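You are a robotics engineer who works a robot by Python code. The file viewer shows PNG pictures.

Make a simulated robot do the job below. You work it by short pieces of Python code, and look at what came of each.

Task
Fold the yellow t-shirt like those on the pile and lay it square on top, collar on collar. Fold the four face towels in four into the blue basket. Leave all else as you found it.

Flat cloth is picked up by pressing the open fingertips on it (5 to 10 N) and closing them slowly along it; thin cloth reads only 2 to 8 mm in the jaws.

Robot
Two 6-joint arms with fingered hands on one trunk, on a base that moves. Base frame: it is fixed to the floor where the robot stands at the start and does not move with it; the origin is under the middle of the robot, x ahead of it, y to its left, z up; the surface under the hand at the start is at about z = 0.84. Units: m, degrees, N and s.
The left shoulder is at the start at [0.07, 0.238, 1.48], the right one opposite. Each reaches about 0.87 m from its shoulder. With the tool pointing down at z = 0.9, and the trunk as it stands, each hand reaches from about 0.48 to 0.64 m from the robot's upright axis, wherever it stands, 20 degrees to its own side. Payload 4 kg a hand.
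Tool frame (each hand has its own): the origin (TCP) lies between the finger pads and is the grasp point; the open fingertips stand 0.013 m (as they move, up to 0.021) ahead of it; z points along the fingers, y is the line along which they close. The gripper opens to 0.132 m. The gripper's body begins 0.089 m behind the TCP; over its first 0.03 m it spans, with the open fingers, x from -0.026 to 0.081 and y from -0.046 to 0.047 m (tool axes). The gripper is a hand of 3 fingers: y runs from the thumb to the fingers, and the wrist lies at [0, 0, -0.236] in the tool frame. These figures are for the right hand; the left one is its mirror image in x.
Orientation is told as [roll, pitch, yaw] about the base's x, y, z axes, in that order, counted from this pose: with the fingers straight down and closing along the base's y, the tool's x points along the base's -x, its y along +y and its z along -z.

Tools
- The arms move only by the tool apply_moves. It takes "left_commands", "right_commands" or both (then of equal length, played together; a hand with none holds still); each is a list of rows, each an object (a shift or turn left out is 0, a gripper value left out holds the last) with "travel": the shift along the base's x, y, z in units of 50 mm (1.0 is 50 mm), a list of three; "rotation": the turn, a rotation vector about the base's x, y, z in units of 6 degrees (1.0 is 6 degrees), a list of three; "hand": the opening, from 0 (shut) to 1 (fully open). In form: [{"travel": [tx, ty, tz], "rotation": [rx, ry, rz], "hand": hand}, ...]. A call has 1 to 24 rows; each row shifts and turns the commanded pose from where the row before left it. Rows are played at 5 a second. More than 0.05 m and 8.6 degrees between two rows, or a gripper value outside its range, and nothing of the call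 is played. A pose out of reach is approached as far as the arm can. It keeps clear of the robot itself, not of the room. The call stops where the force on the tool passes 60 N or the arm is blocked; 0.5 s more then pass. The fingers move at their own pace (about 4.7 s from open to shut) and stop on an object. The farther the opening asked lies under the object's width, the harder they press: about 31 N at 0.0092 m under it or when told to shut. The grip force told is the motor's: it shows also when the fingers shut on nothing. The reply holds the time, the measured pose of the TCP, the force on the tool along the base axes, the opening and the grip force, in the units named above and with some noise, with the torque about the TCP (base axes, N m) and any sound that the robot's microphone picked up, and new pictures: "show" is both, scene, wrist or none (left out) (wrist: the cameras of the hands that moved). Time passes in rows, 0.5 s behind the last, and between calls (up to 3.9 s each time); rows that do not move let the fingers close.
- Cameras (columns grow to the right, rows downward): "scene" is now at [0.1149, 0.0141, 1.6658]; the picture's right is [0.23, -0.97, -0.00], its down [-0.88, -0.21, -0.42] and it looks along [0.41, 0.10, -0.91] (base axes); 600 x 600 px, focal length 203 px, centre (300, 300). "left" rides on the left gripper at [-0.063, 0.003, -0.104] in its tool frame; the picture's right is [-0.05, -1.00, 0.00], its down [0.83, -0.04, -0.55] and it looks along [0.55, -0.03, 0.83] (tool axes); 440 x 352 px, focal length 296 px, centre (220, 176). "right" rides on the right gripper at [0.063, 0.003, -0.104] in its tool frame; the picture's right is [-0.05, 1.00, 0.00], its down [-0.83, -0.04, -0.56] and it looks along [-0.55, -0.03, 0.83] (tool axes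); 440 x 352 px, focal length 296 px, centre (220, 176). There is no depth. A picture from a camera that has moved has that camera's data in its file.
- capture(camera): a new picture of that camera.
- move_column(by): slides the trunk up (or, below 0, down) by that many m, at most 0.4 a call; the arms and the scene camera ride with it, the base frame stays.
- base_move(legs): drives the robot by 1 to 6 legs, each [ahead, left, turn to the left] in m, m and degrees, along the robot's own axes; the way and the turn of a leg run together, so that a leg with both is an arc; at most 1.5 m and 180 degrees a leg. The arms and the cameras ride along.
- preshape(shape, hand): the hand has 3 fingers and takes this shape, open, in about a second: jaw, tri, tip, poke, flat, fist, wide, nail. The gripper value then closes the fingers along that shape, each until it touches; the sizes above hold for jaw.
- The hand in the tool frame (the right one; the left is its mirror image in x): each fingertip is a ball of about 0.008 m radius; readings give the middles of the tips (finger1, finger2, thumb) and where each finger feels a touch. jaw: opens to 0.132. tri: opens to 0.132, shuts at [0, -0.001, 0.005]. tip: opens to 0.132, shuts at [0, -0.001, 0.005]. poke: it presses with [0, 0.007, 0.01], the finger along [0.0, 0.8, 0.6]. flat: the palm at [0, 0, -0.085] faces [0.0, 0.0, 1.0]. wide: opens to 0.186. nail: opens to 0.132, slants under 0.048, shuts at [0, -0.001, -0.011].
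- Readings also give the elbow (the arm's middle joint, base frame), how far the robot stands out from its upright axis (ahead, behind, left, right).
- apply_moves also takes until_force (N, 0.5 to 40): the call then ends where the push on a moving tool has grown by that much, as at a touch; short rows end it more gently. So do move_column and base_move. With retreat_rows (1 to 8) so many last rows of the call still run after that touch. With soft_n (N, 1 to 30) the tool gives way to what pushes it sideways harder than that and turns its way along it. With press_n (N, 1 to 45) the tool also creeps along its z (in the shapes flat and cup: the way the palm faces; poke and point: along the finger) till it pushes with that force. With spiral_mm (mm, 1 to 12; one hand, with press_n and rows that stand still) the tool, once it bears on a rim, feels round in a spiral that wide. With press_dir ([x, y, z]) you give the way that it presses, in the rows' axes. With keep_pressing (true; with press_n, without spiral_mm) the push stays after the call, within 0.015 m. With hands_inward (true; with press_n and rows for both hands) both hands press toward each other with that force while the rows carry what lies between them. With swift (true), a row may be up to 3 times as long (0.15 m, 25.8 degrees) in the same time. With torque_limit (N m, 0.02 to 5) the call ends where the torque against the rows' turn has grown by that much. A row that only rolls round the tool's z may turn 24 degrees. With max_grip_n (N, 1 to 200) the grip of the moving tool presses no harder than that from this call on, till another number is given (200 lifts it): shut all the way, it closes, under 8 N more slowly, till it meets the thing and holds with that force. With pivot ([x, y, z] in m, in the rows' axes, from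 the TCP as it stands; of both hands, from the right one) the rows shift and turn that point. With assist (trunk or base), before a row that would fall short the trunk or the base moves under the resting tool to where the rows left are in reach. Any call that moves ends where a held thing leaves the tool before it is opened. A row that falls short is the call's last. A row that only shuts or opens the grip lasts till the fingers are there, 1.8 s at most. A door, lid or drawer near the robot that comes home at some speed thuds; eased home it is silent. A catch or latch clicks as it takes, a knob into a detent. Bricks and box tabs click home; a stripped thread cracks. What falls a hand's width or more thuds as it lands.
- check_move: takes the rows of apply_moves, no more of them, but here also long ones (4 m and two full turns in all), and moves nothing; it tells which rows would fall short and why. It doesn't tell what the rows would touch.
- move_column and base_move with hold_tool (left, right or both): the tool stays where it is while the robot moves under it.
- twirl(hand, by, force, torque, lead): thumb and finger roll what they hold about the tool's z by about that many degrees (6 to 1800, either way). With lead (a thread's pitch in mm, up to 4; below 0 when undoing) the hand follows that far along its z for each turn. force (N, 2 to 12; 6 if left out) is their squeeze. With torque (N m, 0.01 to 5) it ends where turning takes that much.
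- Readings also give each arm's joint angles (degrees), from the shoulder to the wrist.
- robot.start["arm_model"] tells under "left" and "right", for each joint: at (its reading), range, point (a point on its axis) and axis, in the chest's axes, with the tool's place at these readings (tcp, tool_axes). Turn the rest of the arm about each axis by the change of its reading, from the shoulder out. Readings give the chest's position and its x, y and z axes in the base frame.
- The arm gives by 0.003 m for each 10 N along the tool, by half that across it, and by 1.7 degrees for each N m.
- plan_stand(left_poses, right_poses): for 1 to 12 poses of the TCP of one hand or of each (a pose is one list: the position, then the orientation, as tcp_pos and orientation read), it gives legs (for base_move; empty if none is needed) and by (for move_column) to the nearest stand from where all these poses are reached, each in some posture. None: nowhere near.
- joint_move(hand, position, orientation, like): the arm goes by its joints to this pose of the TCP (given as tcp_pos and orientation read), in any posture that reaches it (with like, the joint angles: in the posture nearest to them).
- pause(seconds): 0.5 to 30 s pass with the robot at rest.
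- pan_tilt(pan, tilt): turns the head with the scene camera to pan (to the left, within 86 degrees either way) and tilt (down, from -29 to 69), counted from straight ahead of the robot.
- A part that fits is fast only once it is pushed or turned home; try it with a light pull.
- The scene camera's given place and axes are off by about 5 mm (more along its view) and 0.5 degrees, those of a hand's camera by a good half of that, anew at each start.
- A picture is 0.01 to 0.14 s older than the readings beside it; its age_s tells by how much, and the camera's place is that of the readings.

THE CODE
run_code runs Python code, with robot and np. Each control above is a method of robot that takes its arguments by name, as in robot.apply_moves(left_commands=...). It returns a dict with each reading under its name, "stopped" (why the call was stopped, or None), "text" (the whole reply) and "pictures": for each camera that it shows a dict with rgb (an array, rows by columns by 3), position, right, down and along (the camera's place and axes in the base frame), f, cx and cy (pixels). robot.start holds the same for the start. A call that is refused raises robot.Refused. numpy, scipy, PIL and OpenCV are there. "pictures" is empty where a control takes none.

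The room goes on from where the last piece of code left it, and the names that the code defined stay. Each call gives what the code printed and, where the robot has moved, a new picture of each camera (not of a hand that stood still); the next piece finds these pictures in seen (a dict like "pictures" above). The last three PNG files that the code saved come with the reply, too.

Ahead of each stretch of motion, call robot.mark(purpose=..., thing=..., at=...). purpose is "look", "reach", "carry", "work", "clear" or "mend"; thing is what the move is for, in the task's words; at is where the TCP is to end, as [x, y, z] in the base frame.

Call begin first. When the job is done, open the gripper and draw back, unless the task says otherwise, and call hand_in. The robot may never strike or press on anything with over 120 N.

Request:
begin()

```text
The code runs in /workdir/runs/start0.
time_s: 0.0
left_tcp_pos: [0.5494, 0.212, 1.0492]
left_orientation: [0.0, 0.1, 0.0]
left_ft_force: [0.0, 0.0, 0.0]
left_moment: [0.0, 0.0, 0.0]
left_opening: 0.1318
left_gripper_force: 0.1
left_shape: jaw
left_fingertips: [[-0.0114, 0.0737, 0.0048], [0.0124, 0.0741, 0.005], [0.0003, -0.0755, 0.0048]]
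left_joint angles: [26.5, -3.8, 0.0, 83.6, -3.6, -110.0, 90.5]
left_elbow: [0.24, 0.216, 1.207]
right_tcp_pos: [0.5148, -0.2203, 1.052]
right_orientation: [0.0, 0.1, 0.0]
right_ft_force: [0.0, 0.0, 0.0]
right_moment: [0.0, 0.0, 0.0]
right_opening: 0.1318
right_gripper_force: 0.1
right_shape: jaw
right_fingertips: [[0.0113, 0.0737, 0.0049], [-0.0115, 0.0743, 0.0052], [0.0004, -0.0744, 0.0039]]
right_joint angles: [20.6, -3.0, 0.0, 93.1, -3.0, -113.6, -90.2]
right_elbow: [0.211, -0.221, 1.191]
trunk travel left (down, up): [-0.925, 0.015]
robot x, y, heading: [-0.0026, -0.001, -0.1]
stands out: [0.64, 0.24, 0.3, 0.31]
chest position: [0.0041, -0.0, 1.4794]
chest axes: [[1.0, 0.0, -0.0028], [0.0, 1.0, 0.0], [0.0028, 0.0, 1.0]]
head pan, tilt: [13.2, 65.2]
at 0 s; pictures: scene, right, left
```

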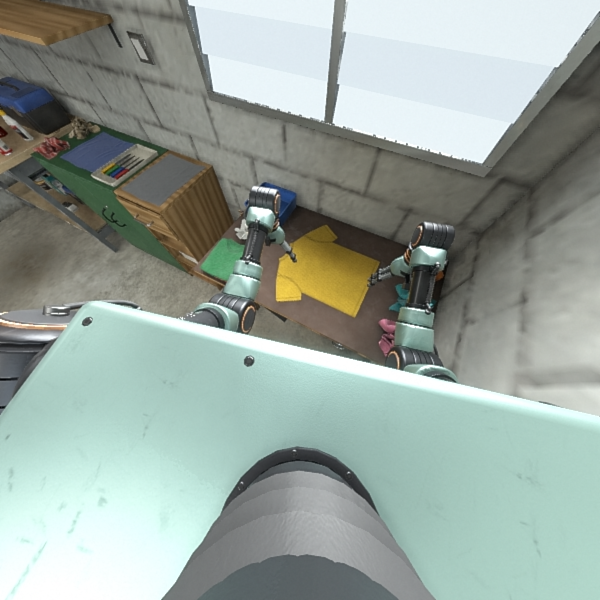

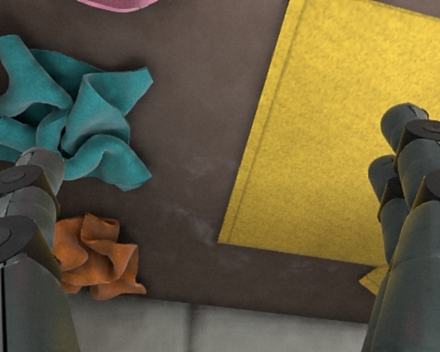

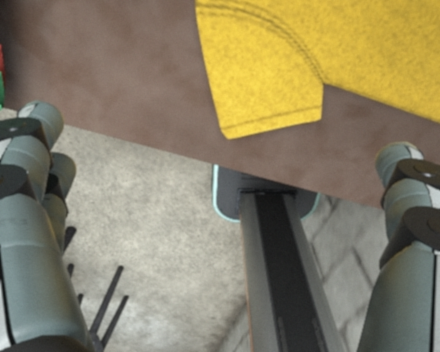

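```python
from PIL import Image
import cv2, json
print(robot.start.keys())
for k,v in robot.start['pictures'].items():
    print(k,{a:(b if a!='rgb' else b.shape) for a,b in v.items()})
print(robot.start['arm_model'])
im=robot.start['pictures']['scene']['rgb']
Image.fromarray(im).crop((180,160,480,400)).resize((1200,960),Image.LANCZOS).save('s0.png')
print([m for m in dir(robot) if not m.startswith('_')])
```

```text
dict_keys(['stopped', 'text', 'time_s', 'left_tcp_pos', 'left_orientation', 'left_ft_force', 'left_moment', 'left_opening', 'left_gripper_force', 'left_shape', 'left_fingertips', 'left_joint angles', 'left_elbow', 'right_tcp_pos', 'right_orientation', 'right_ft_force', 'right_moment', 'right_opening', 'right_gripper_force', 'right_shape', 'right_fingertips', 'right_joint angles', 'right_elbow', 'trunk travel left (down, up)', 'robot x, y, heading', 'stands out', 'chest position', 'chest axes', 'head pan, tilt', 'pictures', 'arm_model'])
scene {'position': array([0.1149, 0.0141, 1.6658]), 'right': array([ 2.286e-01, -9.735e-01, -6.000e-04]), 'down': array([-0.8849, -0.2075, -0.4169]), 'along': array([ 0.4058,  0.0959, -0.9089]), 'f': 202.8, 'cx': 300.0, 'cy': 300.0, 'age_s': 0.124, 'rgb': (600, 600, 3)}
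right {'position': array([ 0.4519, -0.2178,  1.1563]), 'right': array([ 5.170e-02,  9.987e-01, -5.000e-04]), 'down': array([ 0.8319, -0.0428,  0.5532]), 'along': array([ 0.5525, -0.029 , -0.8331]), 'f': 296.5, 'cx': 220.0, 'cy': 176.0, 'age_s': 0.128, 'rgb': (352, 440, 3)}
left {'position': array([0.6129, 0.2147, 1.1538]), 'right': array([ 5.260e-02, -9.986e-01,  5.000e-04]), 'down': array([-0.8291, -0.0434,  0.5573]), 'along': array([-0.5566, -0.0297, -0.8303]), 'f': 296.5, 'cx': 220.0, 'cy': 176.0, 'age_s': 0.115, 'rgb': (352, 440, 3)}
{'left': {'at': [26.53, -3.81, 0.0, 83.59, -3.63, -110.04, 90.48], 'range': [[-66.0, 170.0], [-23.0, 147.0], [0.0, 0.0], [2.0, 144.0], [-164.0, 164.0], [-115.0, 115.0], [-172.0, 172.0]], 'point': [[0.0659, 0.1679, 0.0006], [0.0659, 0.2377, 0.0006], [0.109, 0.2313, -0.0851], [0.2363, 0.2164, -0.2717], [0.3413, 0.2136, -0.2647], [0.5425, 0.212, -0.1903], [0.5427, 0.212, -0.2453]], 'axis': [[0.0, -1.0, 0.0], [0.8934, 0.0, 0.4492], [0.0, 0.0, 0.0], [-0.0299, -0.9978, 0.0594], [-0.9379, 0.0074, -0.3468], [-0.0079, -1.0, 0.0], [-0.0044, 0.0, 1.0]], 'slides': [False, False, False, False, False, False, False], 'tcp': [0.5435, 0.212, -0.4266], 'tool_axes': [[-1.0, -0.0005, -0.0044], [-0.0005, 1.0, 0.0], [0.0044, 0.0, -1.0]]}, 'right': {'at': [20.61, -2.98, 0.0, 93.11, -3.03, -113.62, -90.17], 'range': [[-66.0, 170.0], [-23.0, 147.0], [0.0, 0.0], [2.0, 144.0], [-164.0, 164.0], [-115.0, 115.0], [-172.0, 172.0]], 'point': [[0.0659, -0.1679, 0.0006], [0.0659, -0.2377, 0.0006], [0.0999, -0.2326, -0.0892], [0.2074, -0.221, -0.2881], [0.3118, -0.2197, -0.2745], [0.5079, -0.2203, -0.1877], [0.5082, -0.2203, -0.2427]], 'axis': [[0.0, -1.0, 0.0], [-0.935, 0.0, -0.3546], [0.0, 0.0, 0.0], [0.0185, -0.9986, -0.0487], [0.9144, -0.0028, 0.4048], [-0.003, -1.0,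 -0.0003], [0.0044, 0.0003, -1.0]], 'slides': [False, False, False, False, False, False, False], 'tcp': [0.509, -0.2202, -0.424], 'tool_axes': [[-1.0, 0.0, -0.0044], [0.0, 1.0, 0.0003], [0.0044, 0.0003, -1.0]]}}
['Refused', 'start']
at 0 s; pictures: s0.png
```

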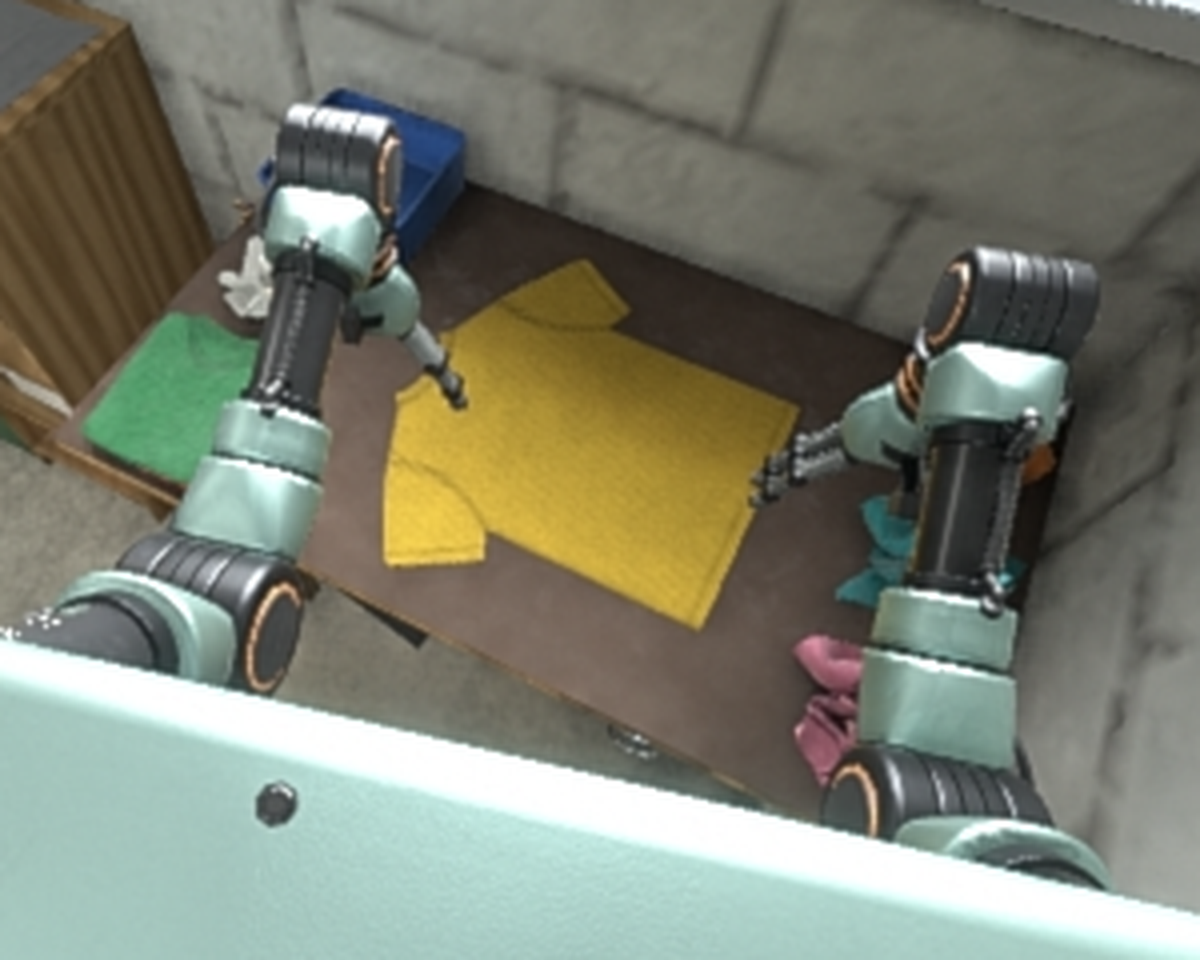

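```python
from PIL import Image, ImageDraw
from scipy.spatial.transform import Rotation as Rot
ZT=0.84
def proj(p,P):
    P=np.asarray(P,float); d=P-p['position']
    z=d@p['along']
    return np.stack([p['cx']+p['f']*(d@p['right'])/z, p['cy']+p['f']*(d@p['down'])/z],-1), z
def ray(p,u,v):
    d=p['along']+(u-p['cx'])/p['f']*p['right']+(v-p['cy'])/p['f']*p['down']
    return d
def bp(p,u,v,z=None):
    z=ZT if z is None else z
    d=ray(p,u,v); t=(z-p['position'][2])/d[2]
    return p['position']+t*d
def ortho(p,xr=(0.1,1.0),yr=(-0.8,0.9),res=0.0015,z=None,grid=0.1,fn=None,pts=None):
    z=ZT if z is None else z
    xs=np.arange(xr[1],xr[0],-res); ys=np.arange(yr[1],yr[0],-res)
    X,Y=np.meshgrid(xs,ys,indexing='ij')
    uv,d=proj(p,np.stack([X,Y,np.full_like(X,z)],-1))
    uv[d<=0.01]=-100
    im=cv2.remap(np.ascontiguousarray(p['rgb']),(uv[...,0]-0.5).astype(np.float32),(uv[...,1]-0.5).astype(np.float32),cv2.INTER_CUBIC)
    raw=im.copy()
    if grid:
        ov=im.copy()
        for x in np.arange(np.ceil(xr[0]/grid)*grid,xr[1]+1e-6,grid):
            r=int(round((xr[1]-x)/res)); cv2.line(ov,(0,r),(im.shape[1],r),(255,255,255),1)
        for y in np.arange(np.ceil(yr[0]/grid)*grid,yr[1]+1e-6,grid):
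            c=int(round((yr[1]-y)/res)); cv2.line(ov,(c,0),(c,im.shape[0]),(255,255,255),1)
        im=cv2.addWeighted(ov,0.3,im,0.7,0)
        for x in np.arange(np.ceil(xr[0]/grid)*grid,xr[1]+1e-6,grid):
            r=int(round((xr[1]-x)/res)); cv2.putText(im,'%.2f'%x,(2,r-2),0,0.4,(255,255,0),1)
        for y in np.arange(np.ceil(yr[0]/grid)*grid,yr[1]+1e-6,grid):
            c=int(round((yr[1]-y)/res)); cv2.putText(im,'%.2f'%y,(c+2,12),0,0.4,(255,255,0),1)
    if pts is not None:
        for q in pts:
            cv2.circle(im,(int(round((yr[1]-q[1])/res)),int(round((xr[1]-q[0])/res))),3,(255,0,0),-1)
    if fn: Image.fromarray(im).save(fn)
    return raw
def cap(cam,n=1):
    ps=[robot.capture(camera=cam)['pictures'][cam] for i in range(n)]
    p=dict(ps[-1]); p['rgb']=np.clip(np.mean([q['rgb'].astype(float) for q in ps],0)+0.5,0,255).astype(np.uint8)
    return p
def big(p,fn,s=2.5,box=None):
    im=Image.fromarray(p['rgb'])
    if box: im=im.crop(box)
    im.resize((int(im.width*s),int(im.height*s)),Image.LANCZOS).save(fn)
P0=robot.start['pictures']
ortho(P0['scene'],fn='o0.png')
ortho(P0['right'],fn='o1.png',xr=(0.3,1.0),yr=(-0.7,0.2),res=0.001)
ortho(P0['left'],fn='o2.png',xr=(0.1,0.8),yr=(-0.2,0.7),res=0.001)
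```

```text
at 0 s; pictures: o0.png, o1.png, o2.png
```

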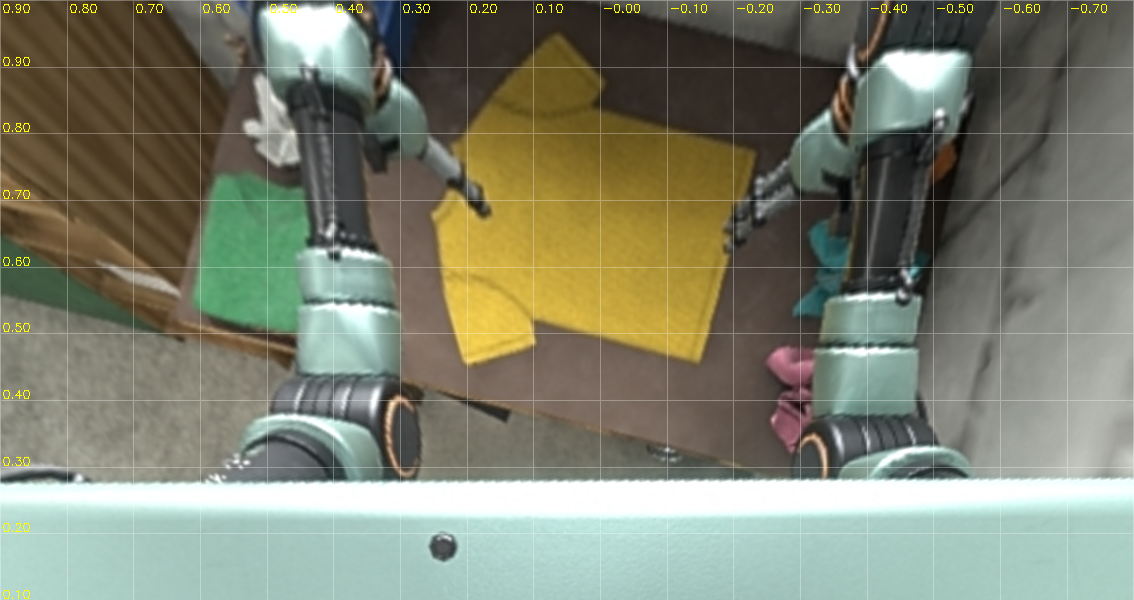

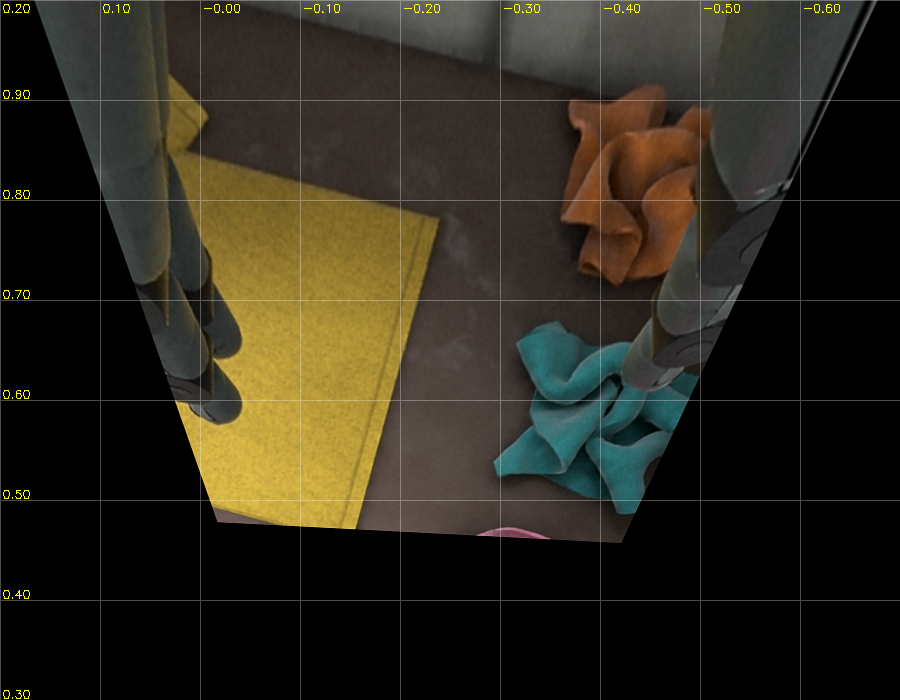

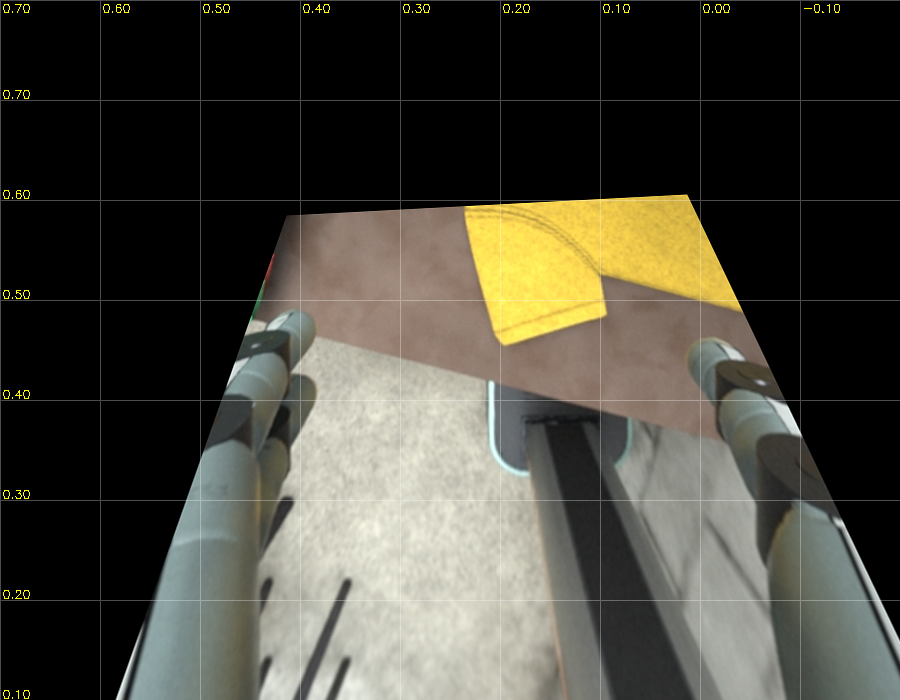

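```python
import time
robot.mark(purpose="look",thing="pile of t-shirts and face towels",at=[0.549,0.212,1.049])
r=robot.pan_tilt(pan=0,tilt=28)
print(r['text'])
p=cap('scene',4)
print({a:b for a,b in p.items() if a!='rgb'})
big(p,'s0.png',s=2.4,box=(50,300,550,600))
ortho(p,fn='o0.png',xr=(0.2,1.3))
```

```text
time_s: 1.4
left_tcp_pos: [0.5496, 0.2117, 1.0492]
left_orientation: [0.0, 0.1, 0.0]
left_ft_force: [-0.1, 0.1, 0.0]
left_moment: [-0.02, -0.02, 0.0]
left_opening: 0.1318
left_gripper_force: 0.1
left_shape: jaw
left_fingertips: [[-0.0114, 0.0737, 0.0048], [0.0124, 0.0741, 0.005], [0.0003, -0.0755, 0.0048]]
left_joint angles: [26.6, -3.8, 0.0, 83.4, -3.7, -110.0, 90.5]
left_elbow: [0.24, 0.216, 1.207]
right_tcp_pos: [0.5151, -0.2206, 1.052]
right_orientation: [0.0, 0.1, 0.0]
right_ft_force: [0.0, 0.0, -0.1]
right_moment: [0.0, -0.01, 0.0]
right_opening: 0.1318
right_gripper_force: 0.1
right_shape: jaw
right_fingertips: [[0.0113, 0.0737, 0.0049], [-0.0115, 0.0743, 0.0052], [0.0004, -0.0744, 0.0039]]
right_joint angles: [20.7, -2.9, 0.0, 93.0, -3.0, -113.7, -90.2]
right_elbow: [0.211, -0.221, 1.191]
trunk travel left (down, up): [-0.925, 0.015]
robot x, y, heading: [-0.0026, -0.001, -0.1]
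stands out: [0.64, 0.24, 0.3, 0.31]
chest position: [0.0041, -0.0, 1.4793]
chest axes: [[1.0, 0.0, -0.0028], [0.0, 1.0, 0.0], [0.0028, 0.0, 1.0]]
head pan, tilt: [0.1, 27.9]
{'position': array([1.4920e-01, 1.0000e-04, 1.7184e+00]), 'right': array([ 9.e-04, -1.e+00,  0.e+00]), 'down': array([-4.708e-01, -4.000e-04, -8.822e-01]), 'along': array([ 8.822e-01,  8.000e-04, -4.708e-01]), 'f': 202.8, 'cx': 300.0, 'cy': 300.0, 'age_s': 0.124}
at 1 s; pictures: scene, s0.png, o0.png
```

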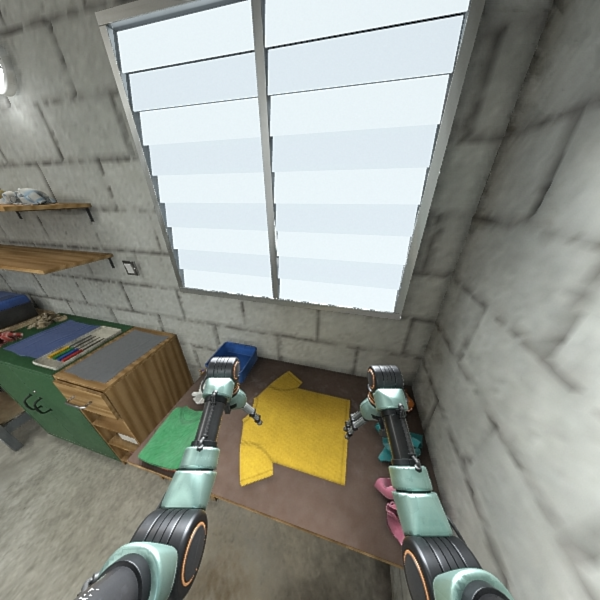

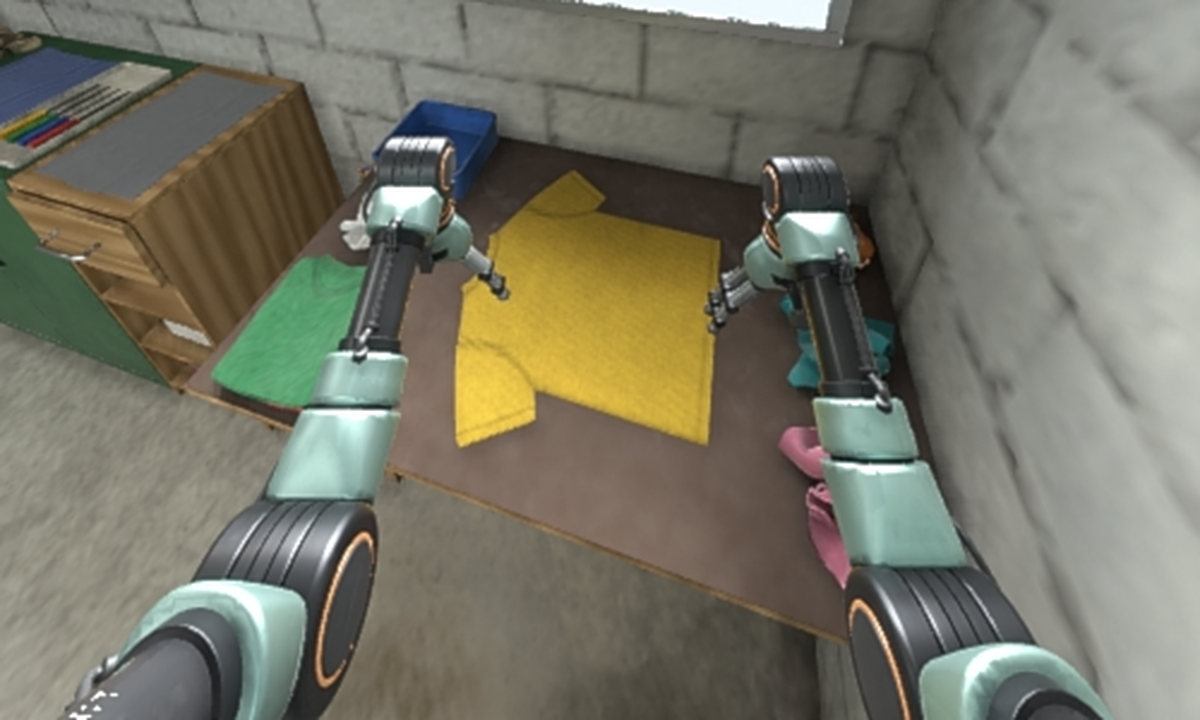

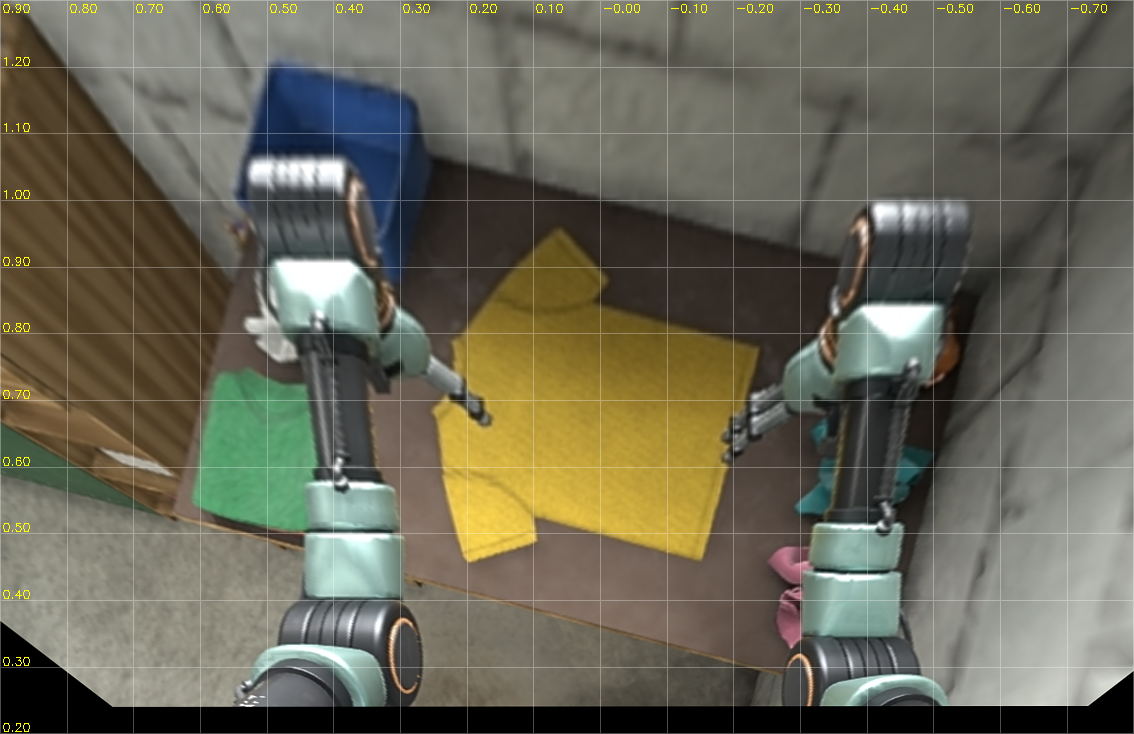

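```python
AM=robot.start['arm_model']
def fk_chest(side,q):
    m=AM[side]; R=np.eye(3); t=np.zeros(3); pts=[]
    for i in range(7):
        a=np.array(m['axis'][i]); p_=np.array(m['point'][i])
        pts.append(R@p_+t)
        if np.linalg.norm(a)<0.5: continue
        Ri=Rot.from_rotvec(a/np.linalg.norm(a)*np.radians(q[i]-m['at'][i])).as_matrix()
        t=R@(p_-Ri@p_)+t; R=R@Ri
    return R@np.array(m['tcp'])+t, R@np.array(m['tool_axes']).T, np.array(pts)
R0=np.diag([-1.,1,-1])
def ori2R(o): return Rot.from_euler('xyz',o,degrees=True).as_matrix()@R0
def R2ori(R): return Rot.from_matrix(R@R0.T).as_euler('xyz',degrees=True)
from scipy.optimize import least_squares
IDX=[0,1,3,4,5,6]
def ik_chest(side,p,R,q0=None):
    m=AM[side]; q0=np.array(m['at'] if q0 is None else q0,float)
    lo=np.array([m['range'][i][0] for i in IDX])+1; hi=np.array([m['range'][i][1] for i in IDX])-1
    def f(x):
        q=q0.copy(); q[IDX]=x
        pp,RR,_=fk_chest(side,q)
        return np.r_[(pp-p)*10,Rot.from_matrix(RR@R.T).as_rotvec()]
    s=least_squares(f,np.clip(q0[IDX],lo+.01,hi-.01),bounds=(lo,hi),x_scale=30,max_nfev=60)
    q=q0.copy(); q[IDX]=s.x
    return q,np.linalg.norm(s.fun[:3])/10,np.degrees(np.linalg.norm(s.fun[3:]))
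print(fk_chest('right',AM['right']['at'])[:2])
for u,v in [(390,566),(393,599)]: print('wall-floor',bp(p,u,v,0))
for u,v in [(127,461),(213,494),(401,566),(410,386),(258,358),(441,322)]: print('table',bp(p,u,v))
for H in [1.48,1.40,1.33,1.26]:
    print('H',H)
    for y in [0.1,0.0,-0.1,-0.24,-0.4,-0.55]:
        s='';q0=None
        for x in np.arange(0.2,0.8,0.04):
            q,e,er=ik_chest('right',np.array([x,y,0.85-H]),ori2R([0,0,-90]),[20,0,0,80,0,-100,0])
            s+=' %.2f'%x if e<0.002 and er<1 else '   . '
        print('%5.2f'%y,s)
```

```text
(array([ 0.509 , -0.2202, -0.424 ]), array([[-1.0e+00,  0.0e+00,  4.4e-03],
       [ 0.0e+00,  1.0e+00,  3.0e-04],
       [-4.4e-03,  3.0e-04, -1.0e+00]]))
wall-floor [ 4.29012817e-01 -4.68060278e-01 -2.22044605e-16]
wall-floor [ 0.33203689 -0.44453533  0.        ]
table [0.52996427 0.64027338 0.84      ]
table [0.437459   0.28700159 0.84      ]
table [ 0.29225915 -0.26847826  0.84      ]
table [ 0.8593144  -0.56315152  0.84      ]
table [1.05707123 0.25251038 0.84      ]
table [ 1.43888902 -1.07678429  0.84      ]
H 1.48
 0.10    .    .    .    .    .    .    .    .    .    .    .    .    .    .    .    . 
 0.00    .    .    .    .    .    .    .    .    .    .    .    .    .    .    .    . 
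-0.10    .    .    .    .  0.36 0.40 0.44 0.48 0.52   .    .    .    .    .    .    . 
-0.24  0.20 0.24 0.28 0.32 0.36 0.40 0.44 0.48 0.52 0.56   .    .    .    .    .    . 
-0.40  0.20 0.24 0.28 0.32 0.36 0.40 0.44 0.48 0.52   .    .    .    .    .    .    . 
-0.55  0.20 0.24 0.28 0.32 0.36 0.40 0.44   .    .    .    .    .    .    .    .    . 
H 1.4
 0.10    .    .    .    .    .    .    .    .    .    .    .    .    .    .    .    . 
 0.00    .    .    .    .    .    .    .    .    .    .    .    .    .    .    .    . 
-0.10    .    .    .    .    .    .  0.44 0.48 0.52 0.56 0.60   .    .    .    .    . 
-0.24  0.20 0.24 0.28 0.32 0.36 0.40 0.44 0.48 0.52 0.56 0.60   .    .    .    .    . 
-0.40  0.20 0.24 0.28 0.32 0.36 0.40 0.44 0.48 0.52 0.56 0.60   .    .    .    .    . 
-0.55    .  0.24 0.28 0.32 0.36 0.40 0.44 0.48 0.52   .    .    .    .    .    .    . 
H 1.33
 0.10    .    .    .    .    .    .    .    .    .    .    .    .    .    .    .    . 
 0.00    .    .    .    .    .    .    .    .    .    .    .    .    .    .    .    . 
-0.10    .    .    .    .    .    .    .  0.48 0.52 0.56 0.60 0.64   .    .    .    . 
-0.24  0.20 0.24 0.28 0.32 0.36 0.40 0.44 0.48 0.52 0.56 0.60 0.64   .    .    .    . 
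-0.40    .  0.24 0.28 0.32 0.36 0.40 0.44 0.48 0.52 0.56 0.60   .    .    .    .    . 
-0.55    .    .    .  0.32 0.36 0.40 0.44 0.48 0.52 0.56   .    .    .    .    .    . 
H 1.26
 0.10    .    .    .    .    .    .    .    .    .    .    .    .    .    .    .    . 
 0.00    .    .    .    .    .    .    .    .    .    .    .    .    .    .    .    . 
-0.10    .    .    .    .    .    .    .    .  0.52 0.56 0.60 0.64   .    .    .    . 
-0.24    .    .    .    .    .    .    .    .    .  0.56 0.60 0.64 0.68   .    .    . 
-0.40    .    .    .  0.32 0.36 0.40 0.44 0.48 0.52 0.56 0.60 0.64   .    .    .    . 
-0.55    .    .    .    .    .  0.40 0.44 0.48 0.52 0.56 0.60   .    .    .    .    .
at 1 s; pictures: none, as the robot has not moved
```

```python
big(P0['scene'],'s0.png',s=7,box=(230,280,400,380))
big(P0['left'],'s1.png',s=2.8)
big(p,'s2.png',s=4,box=(100,420,420,600))
pl=P0['left']
for uv in [(214,165),(214,205),(235,220),(318,205),(242,193),(293,193)]:
    print(uv,[bp(pl,*uv,z).round(3) for z in (0.15,0.3)])
```

```text
(214, 165) [array([-0.009,  0.205,  0.15 ]), array([0.084, 0.207, 0.3  ])]
(214, 205) [array([-0.214,  0.197,  0.15 ]), array([-0.09,  0.2 ,  0.3 ])]
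(235, 220) [array([-0.296,  0.098,  0.15 ]), array([-0.16 ,  0.116,  0.3  ])]
(318, 205) [array([-0.19 , -0.256,  0.15 ]), array([-0.07 , -0.186,  0.3  ])]
(242, 193) [array([-0.142,  0.081,  0.15 ]), array([-0.029,  0.101,  0.3  ])]
(293, 193) [array([-0.131, -0.135,  0.15 ]), array([-0.019, -0.083,  0.3  ])]
at 1 s; pictures: s0.png, s1.png, s2.png
```

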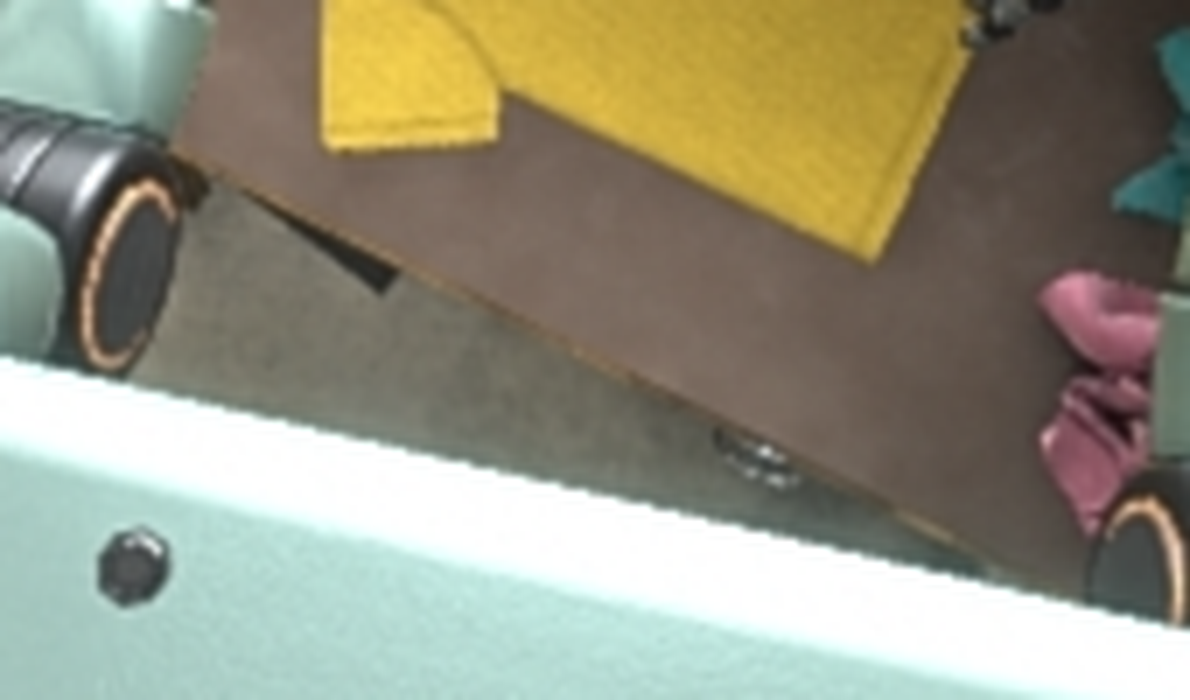

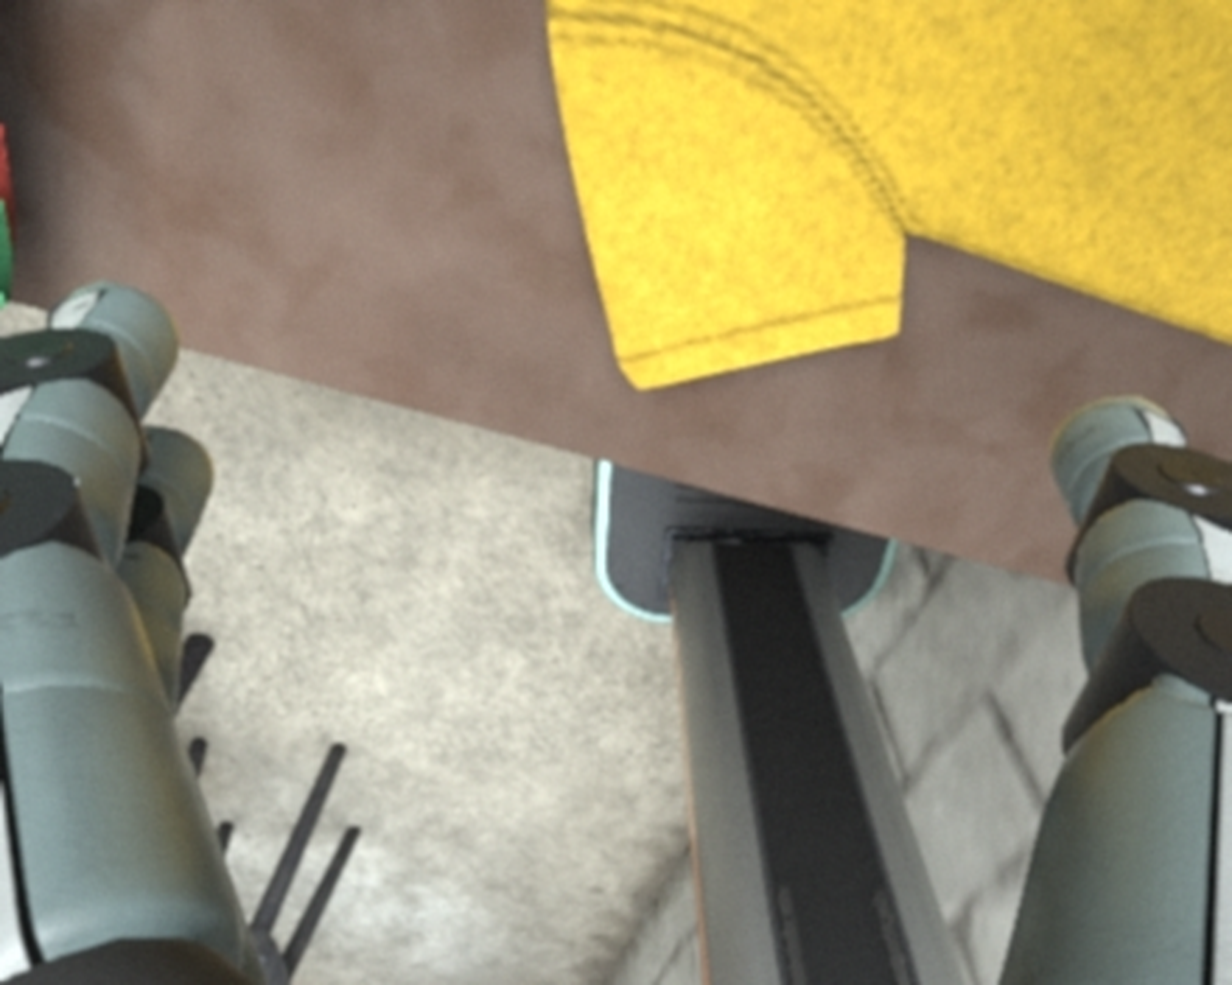

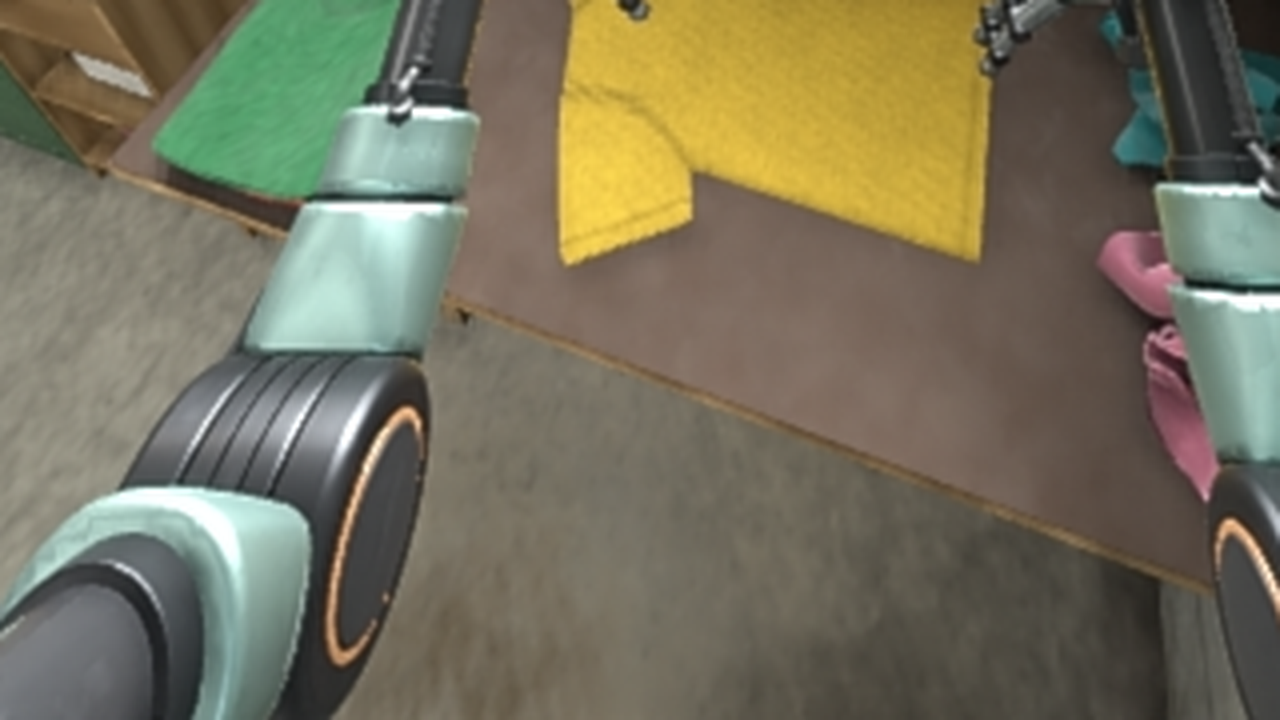

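```python
TH=-14.6
RT=Rot.from_euler('z',TH,degrees=True).as_matrix()   # table frame -> base frame
def T2B(p): return RT@np.asarray(p,float)
def B2T(p): return RT.T@np.asarray(p,float)
def picT(p):
    q=dict(p)
    for k in ('position','right','down','along'): q[k]=B2T(p[k])
    return q
def capT(cam,n=2): return picT(cap(cam,n))
S={}
def upd(r):
    for k,v in r.items():
        if k not in('pictures',): S[k]=v
    return r
upd(r)
def pos(s): return B2T(S[s+'_tcp_pos'])
def rot(s): return RT.T@ori2R(S[s+'_orientation'])
def basepose():
    x,y,h=S['robot x, y, heading']; q=B2T([x,y,0]); return np.array([q[0],q[1],h-TH])
def st(sides=('left','right')):
    for s in sides:
        print(s,'pos',pos(s).round(4),'ori',R2ori(rot(s)).round(1),'F',B2T(S[s+'_ft_force']).round(1),'open',S[s+'_opening'],'grip',S[s+'_gripper_force'],'q',S[s+'_joint angles'])
    print('t',S['time_s'],'base',basepose().round(3),'H',S['chest position'][2],'stopped:',S['stopped'])
def mark(purpose,thing,at): robot.mark(purpose=purpose,thing=thing,at=[round(float(a),3) for a in T2B(at)])
def leg_to(u,v,h=0,frm=None):
    b=basepose() if frm is None else frm
    th=np.radians(h-b[2]); d=np.array([u-b[0],v-b[1]])
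    a=-(np.radians(b[2])+th/2); c,s_=np.cos(a),np.sin(a)
    d=np.array([[c,-s_],[s_,c]])@d/np.sinc(th/2/np.pi)
    return [float(d[0]),float(d[1]),float(h-b[2])]
def drive(u,v,h=0,**kw):
    r=upd(robot.base_move(legs=[leg_to(u,v,h)],**kw)); 
    if r['stopped']: print(r['text'])
    return r
def orthoT(p,fn,ur=(0.25,1.05),vr=(-0.4,0.85),res=0.001,z=None,grid=0.1,pts=None):
    return ortho(p,xr=ur,yr=vr,res=res,z=z,grid=grid,fn=fn,pts=pts)
Pstart={k:picT(v) for k,v in P0.items()}; Ps1=picT(p)
mark('reach','yellow t-shirt',[0.61,0.36,1.05])
r=drive(0.06,0.15,0); st()
Ps2=capT('scene',4)
orthoT(Ps2,'o0.png',res=0.0011)
orthoT(capT('left'),'o1.png',res=0.0011)
orthoT(capT('right'),'o2.png',res=0.0011)
```

```text
left pos [0.6127 0.3665 1.0483] ori [-0.1  0.2  0.2] F [ 0.8 -0.4  0.2] open 0.1318 grip 0.0 q [26.7, -3.8, 0.0, 83.4, -3.6, -110.0, 90.5]
right pos [ 0.5798 -0.066   1.0518] ori [-0.1  0.2  0.2] F [-0.1  0.2  0.1] open 0.1318 grip 0.2 q [20.7, -2.9, 0.0, 92.9, -3.0, -113.6, -90.2]
t 3.4 base [0.063 0.15  0.1  ] H 1.4793 stopped: None
at 3 s; pictures: scene, right, left, o0.png, o1.png, o2.png
```

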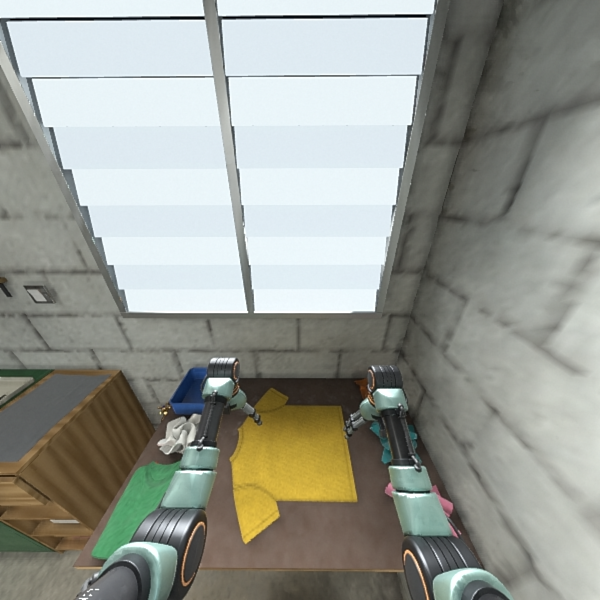

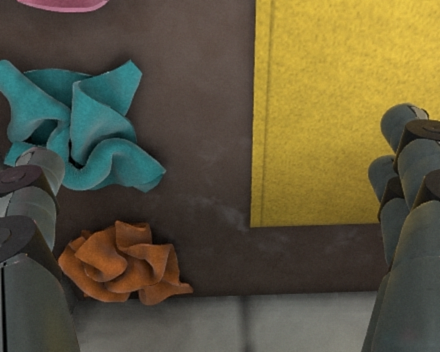

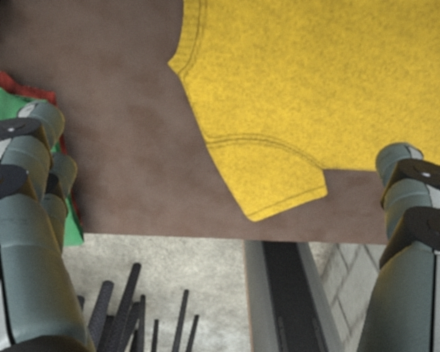

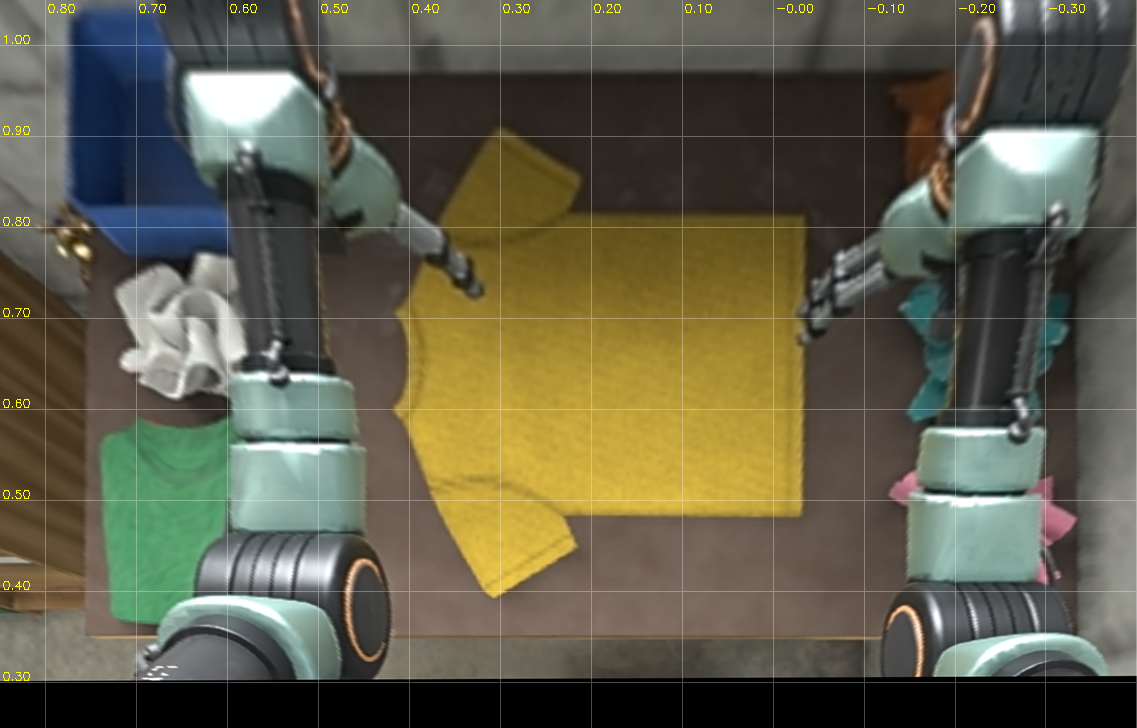

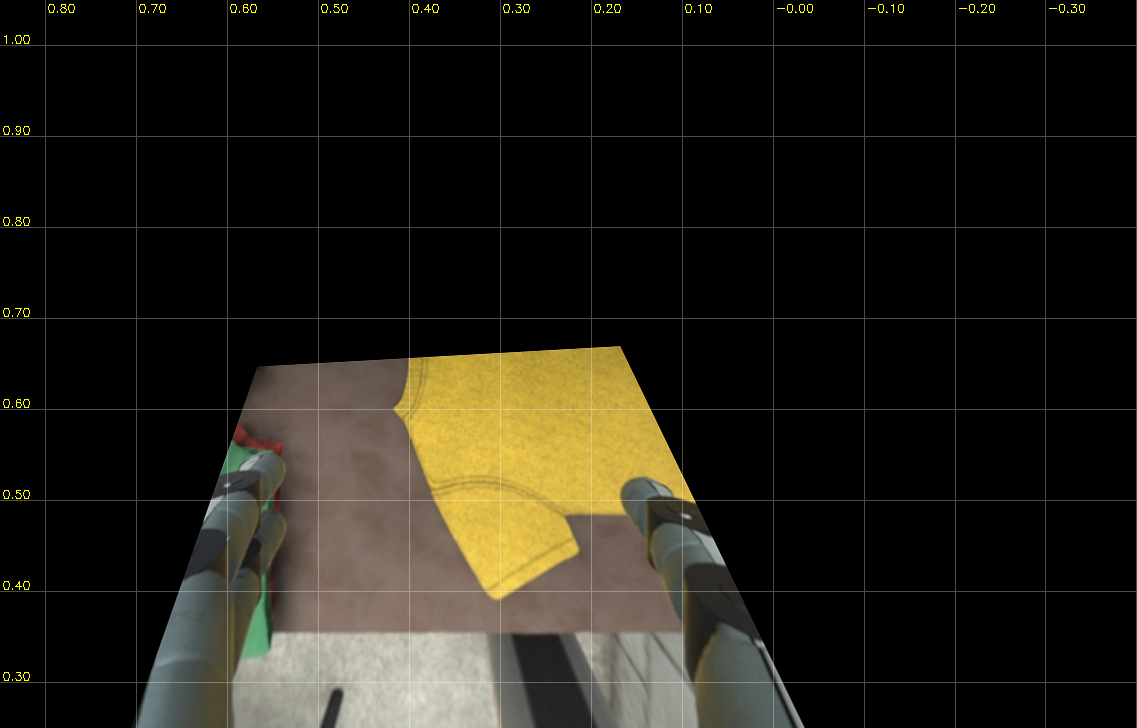

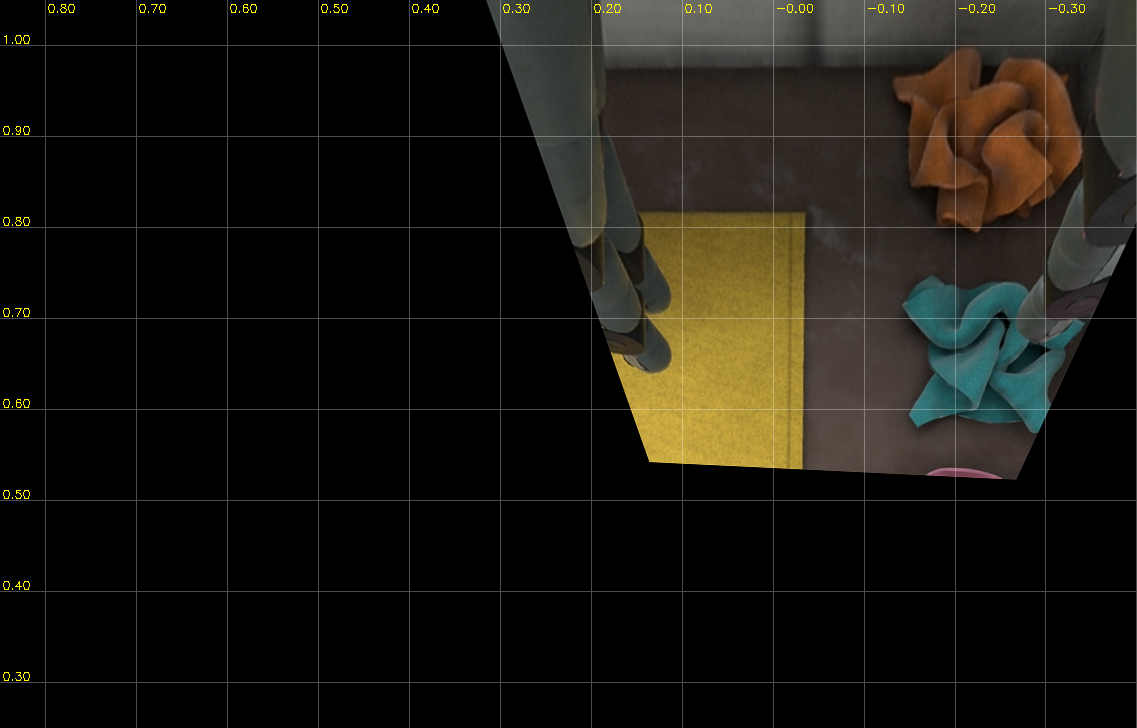

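```python
from scipy.spatial.transform import Slerp
OPEN=0.132
def chestT(base=None,H=None):
    if base is None:
        C=RT.T@np.array(S['chest axes']).T; c=B2T(S['chest position'])
    else:
        C=Rot.from_euler('z',base[2],degrees=True).as_matrix()@Rot.from_euler('y',0.2,degrees=True).as_matrix()
        c=np.array([base[0],base[1],S['chest position'][2]])+C@np.array([0.0067,0.001,0])
    if H is not None: c=np.array([c[0],c[1],H])
    return c,C
def ikT(s,p,R,base=None,H=None,q0=None):
    c,C=chestT(base,H)
    return ik_chest(s,C.T@(np.asarray(p)-c),C.T@R,S[s+'_joint angles'] if q0 is None else q0)
def O(yaw,lean=0,toward=0):
    "tool down, turned by yaw; fingers then leaned by lean degrees toward the azimuth toward (table frame)"
    a=np.radians(toward); ax=np.array([np.sin(a),-np.cos(a),0])
    return Rot.from_rotvec(ax*np.radians(lean)).as_matrix()@ori2R([0,0,yaw])
def plan(L=None,R=None,v=0.04,w=8.0,n=None):
    "L,R: lists of (pos,Rmat|None,opening m|None); both lists of equal length"
    W={'left':L,'right':R}; W={s:x for s,x in W.items() if x}
    cur={s:(pos(s),rot(s),S[s+'_opening']) for s in W}
    rows={s:[] for s in W}; path={s:[] for s in W}
    for i in range(len(next(iter(W.values())))):
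        tg={}; k=1
        for s in W:
            wp=tuple(W[s][i])+(None,None)
            p1=cur[s][0] if wp[0] is None else np.array(wp[0],float); R1=cur[s][1] if wp[1] is None else wp[1]
            rv=Rot.from_matrix(R1@cur[s][1].T).as_rotvec()
            tg[s]=(p1,R1,wp[2],rv)
            vi=v[i] if isinstance(v,(list,tuple)) else v
            k=max(k,int(np.ceil(np.linalg.norm(p1-cur[s][0])/vi-1e-6)),int(np.ceil(np.degrees(np.linalg.norm(rv))/w-1e-6)))
        if n is not None: k=max(k,n[i] if isinstance(n,(list,tuple)) else n)
        for s in W:
            p1,R1,g,rv=tg[s]
            for j in range(k):
                row={'travel':(T2B(p1-cur[s][0])/k/0.05).tolist(),'rotation':(np.degrees(T2B(rv))/k/6).tolist()}
                if g is not None: row['hand']=float(np.clip(g/OPEN,0,1))
                rows[s].append(row)
                path[s].append((cur[s][0]+(p1-cur[s][0])*(j+1)/k,Rot.from_rotvec(rv*(j+1)/k).as_matrix()@cur[s][1]))
            cur[s]=(p1,R1,g)
    return rows,path
def chk(L=None,R=None,base=None,H=None,verbose=True,**kw):
    rows,path=plan(L,R,**kw); ok=True
    for s in path:
        q=S[s+'_joint angles']; bad=[]
        for i,(p_,R_) in enumerate(path[s]):
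            q,e,er=ikT(s,p_,R_,base,H,q)
            if e>0.002 or er>1: bad.append((i,round(e,3),round(er,1),q.round(0).tolist()))
        if verbose: print(s,len(path[s]),'rows; end q',np.round(q,0),'bad',bad[:2],len(bad))
        ok&=not bad
    return ok
def go(L=None,R=None,v=0.04,w=8.0,n=None,**kw):
    rows,path=plan(L,R,v,w,n)
    N=len(next(iter(rows.values()))); nc=int(np.ceil(N/24)); m=int(np.ceil(N/nc))
    for i in range(0,N,m):
        r=upd(robot.apply_moves(**{s+'_commands':rows[s][i:i+m] for s in rows},**kw))
        if r['stopped']:
            print('STOP:',r['stopped']); break
    return r
L=[([0.53,0.35,1.03],O(-90),0.06)]; R=[([0.52,-0.02,0.98],O(-90),0.06)]
print(chk(L,R))
```

```text
left 12 rows; end q [  12.   -8.    0.  101.   -9. -112.   -2.] bad [] 0
right 12 rows; end q [   8.  -11.    0.   96.  -12. -103.   -1.] bad [] 0
True
at 3 s; pictures: none, as the robot has not moved
```

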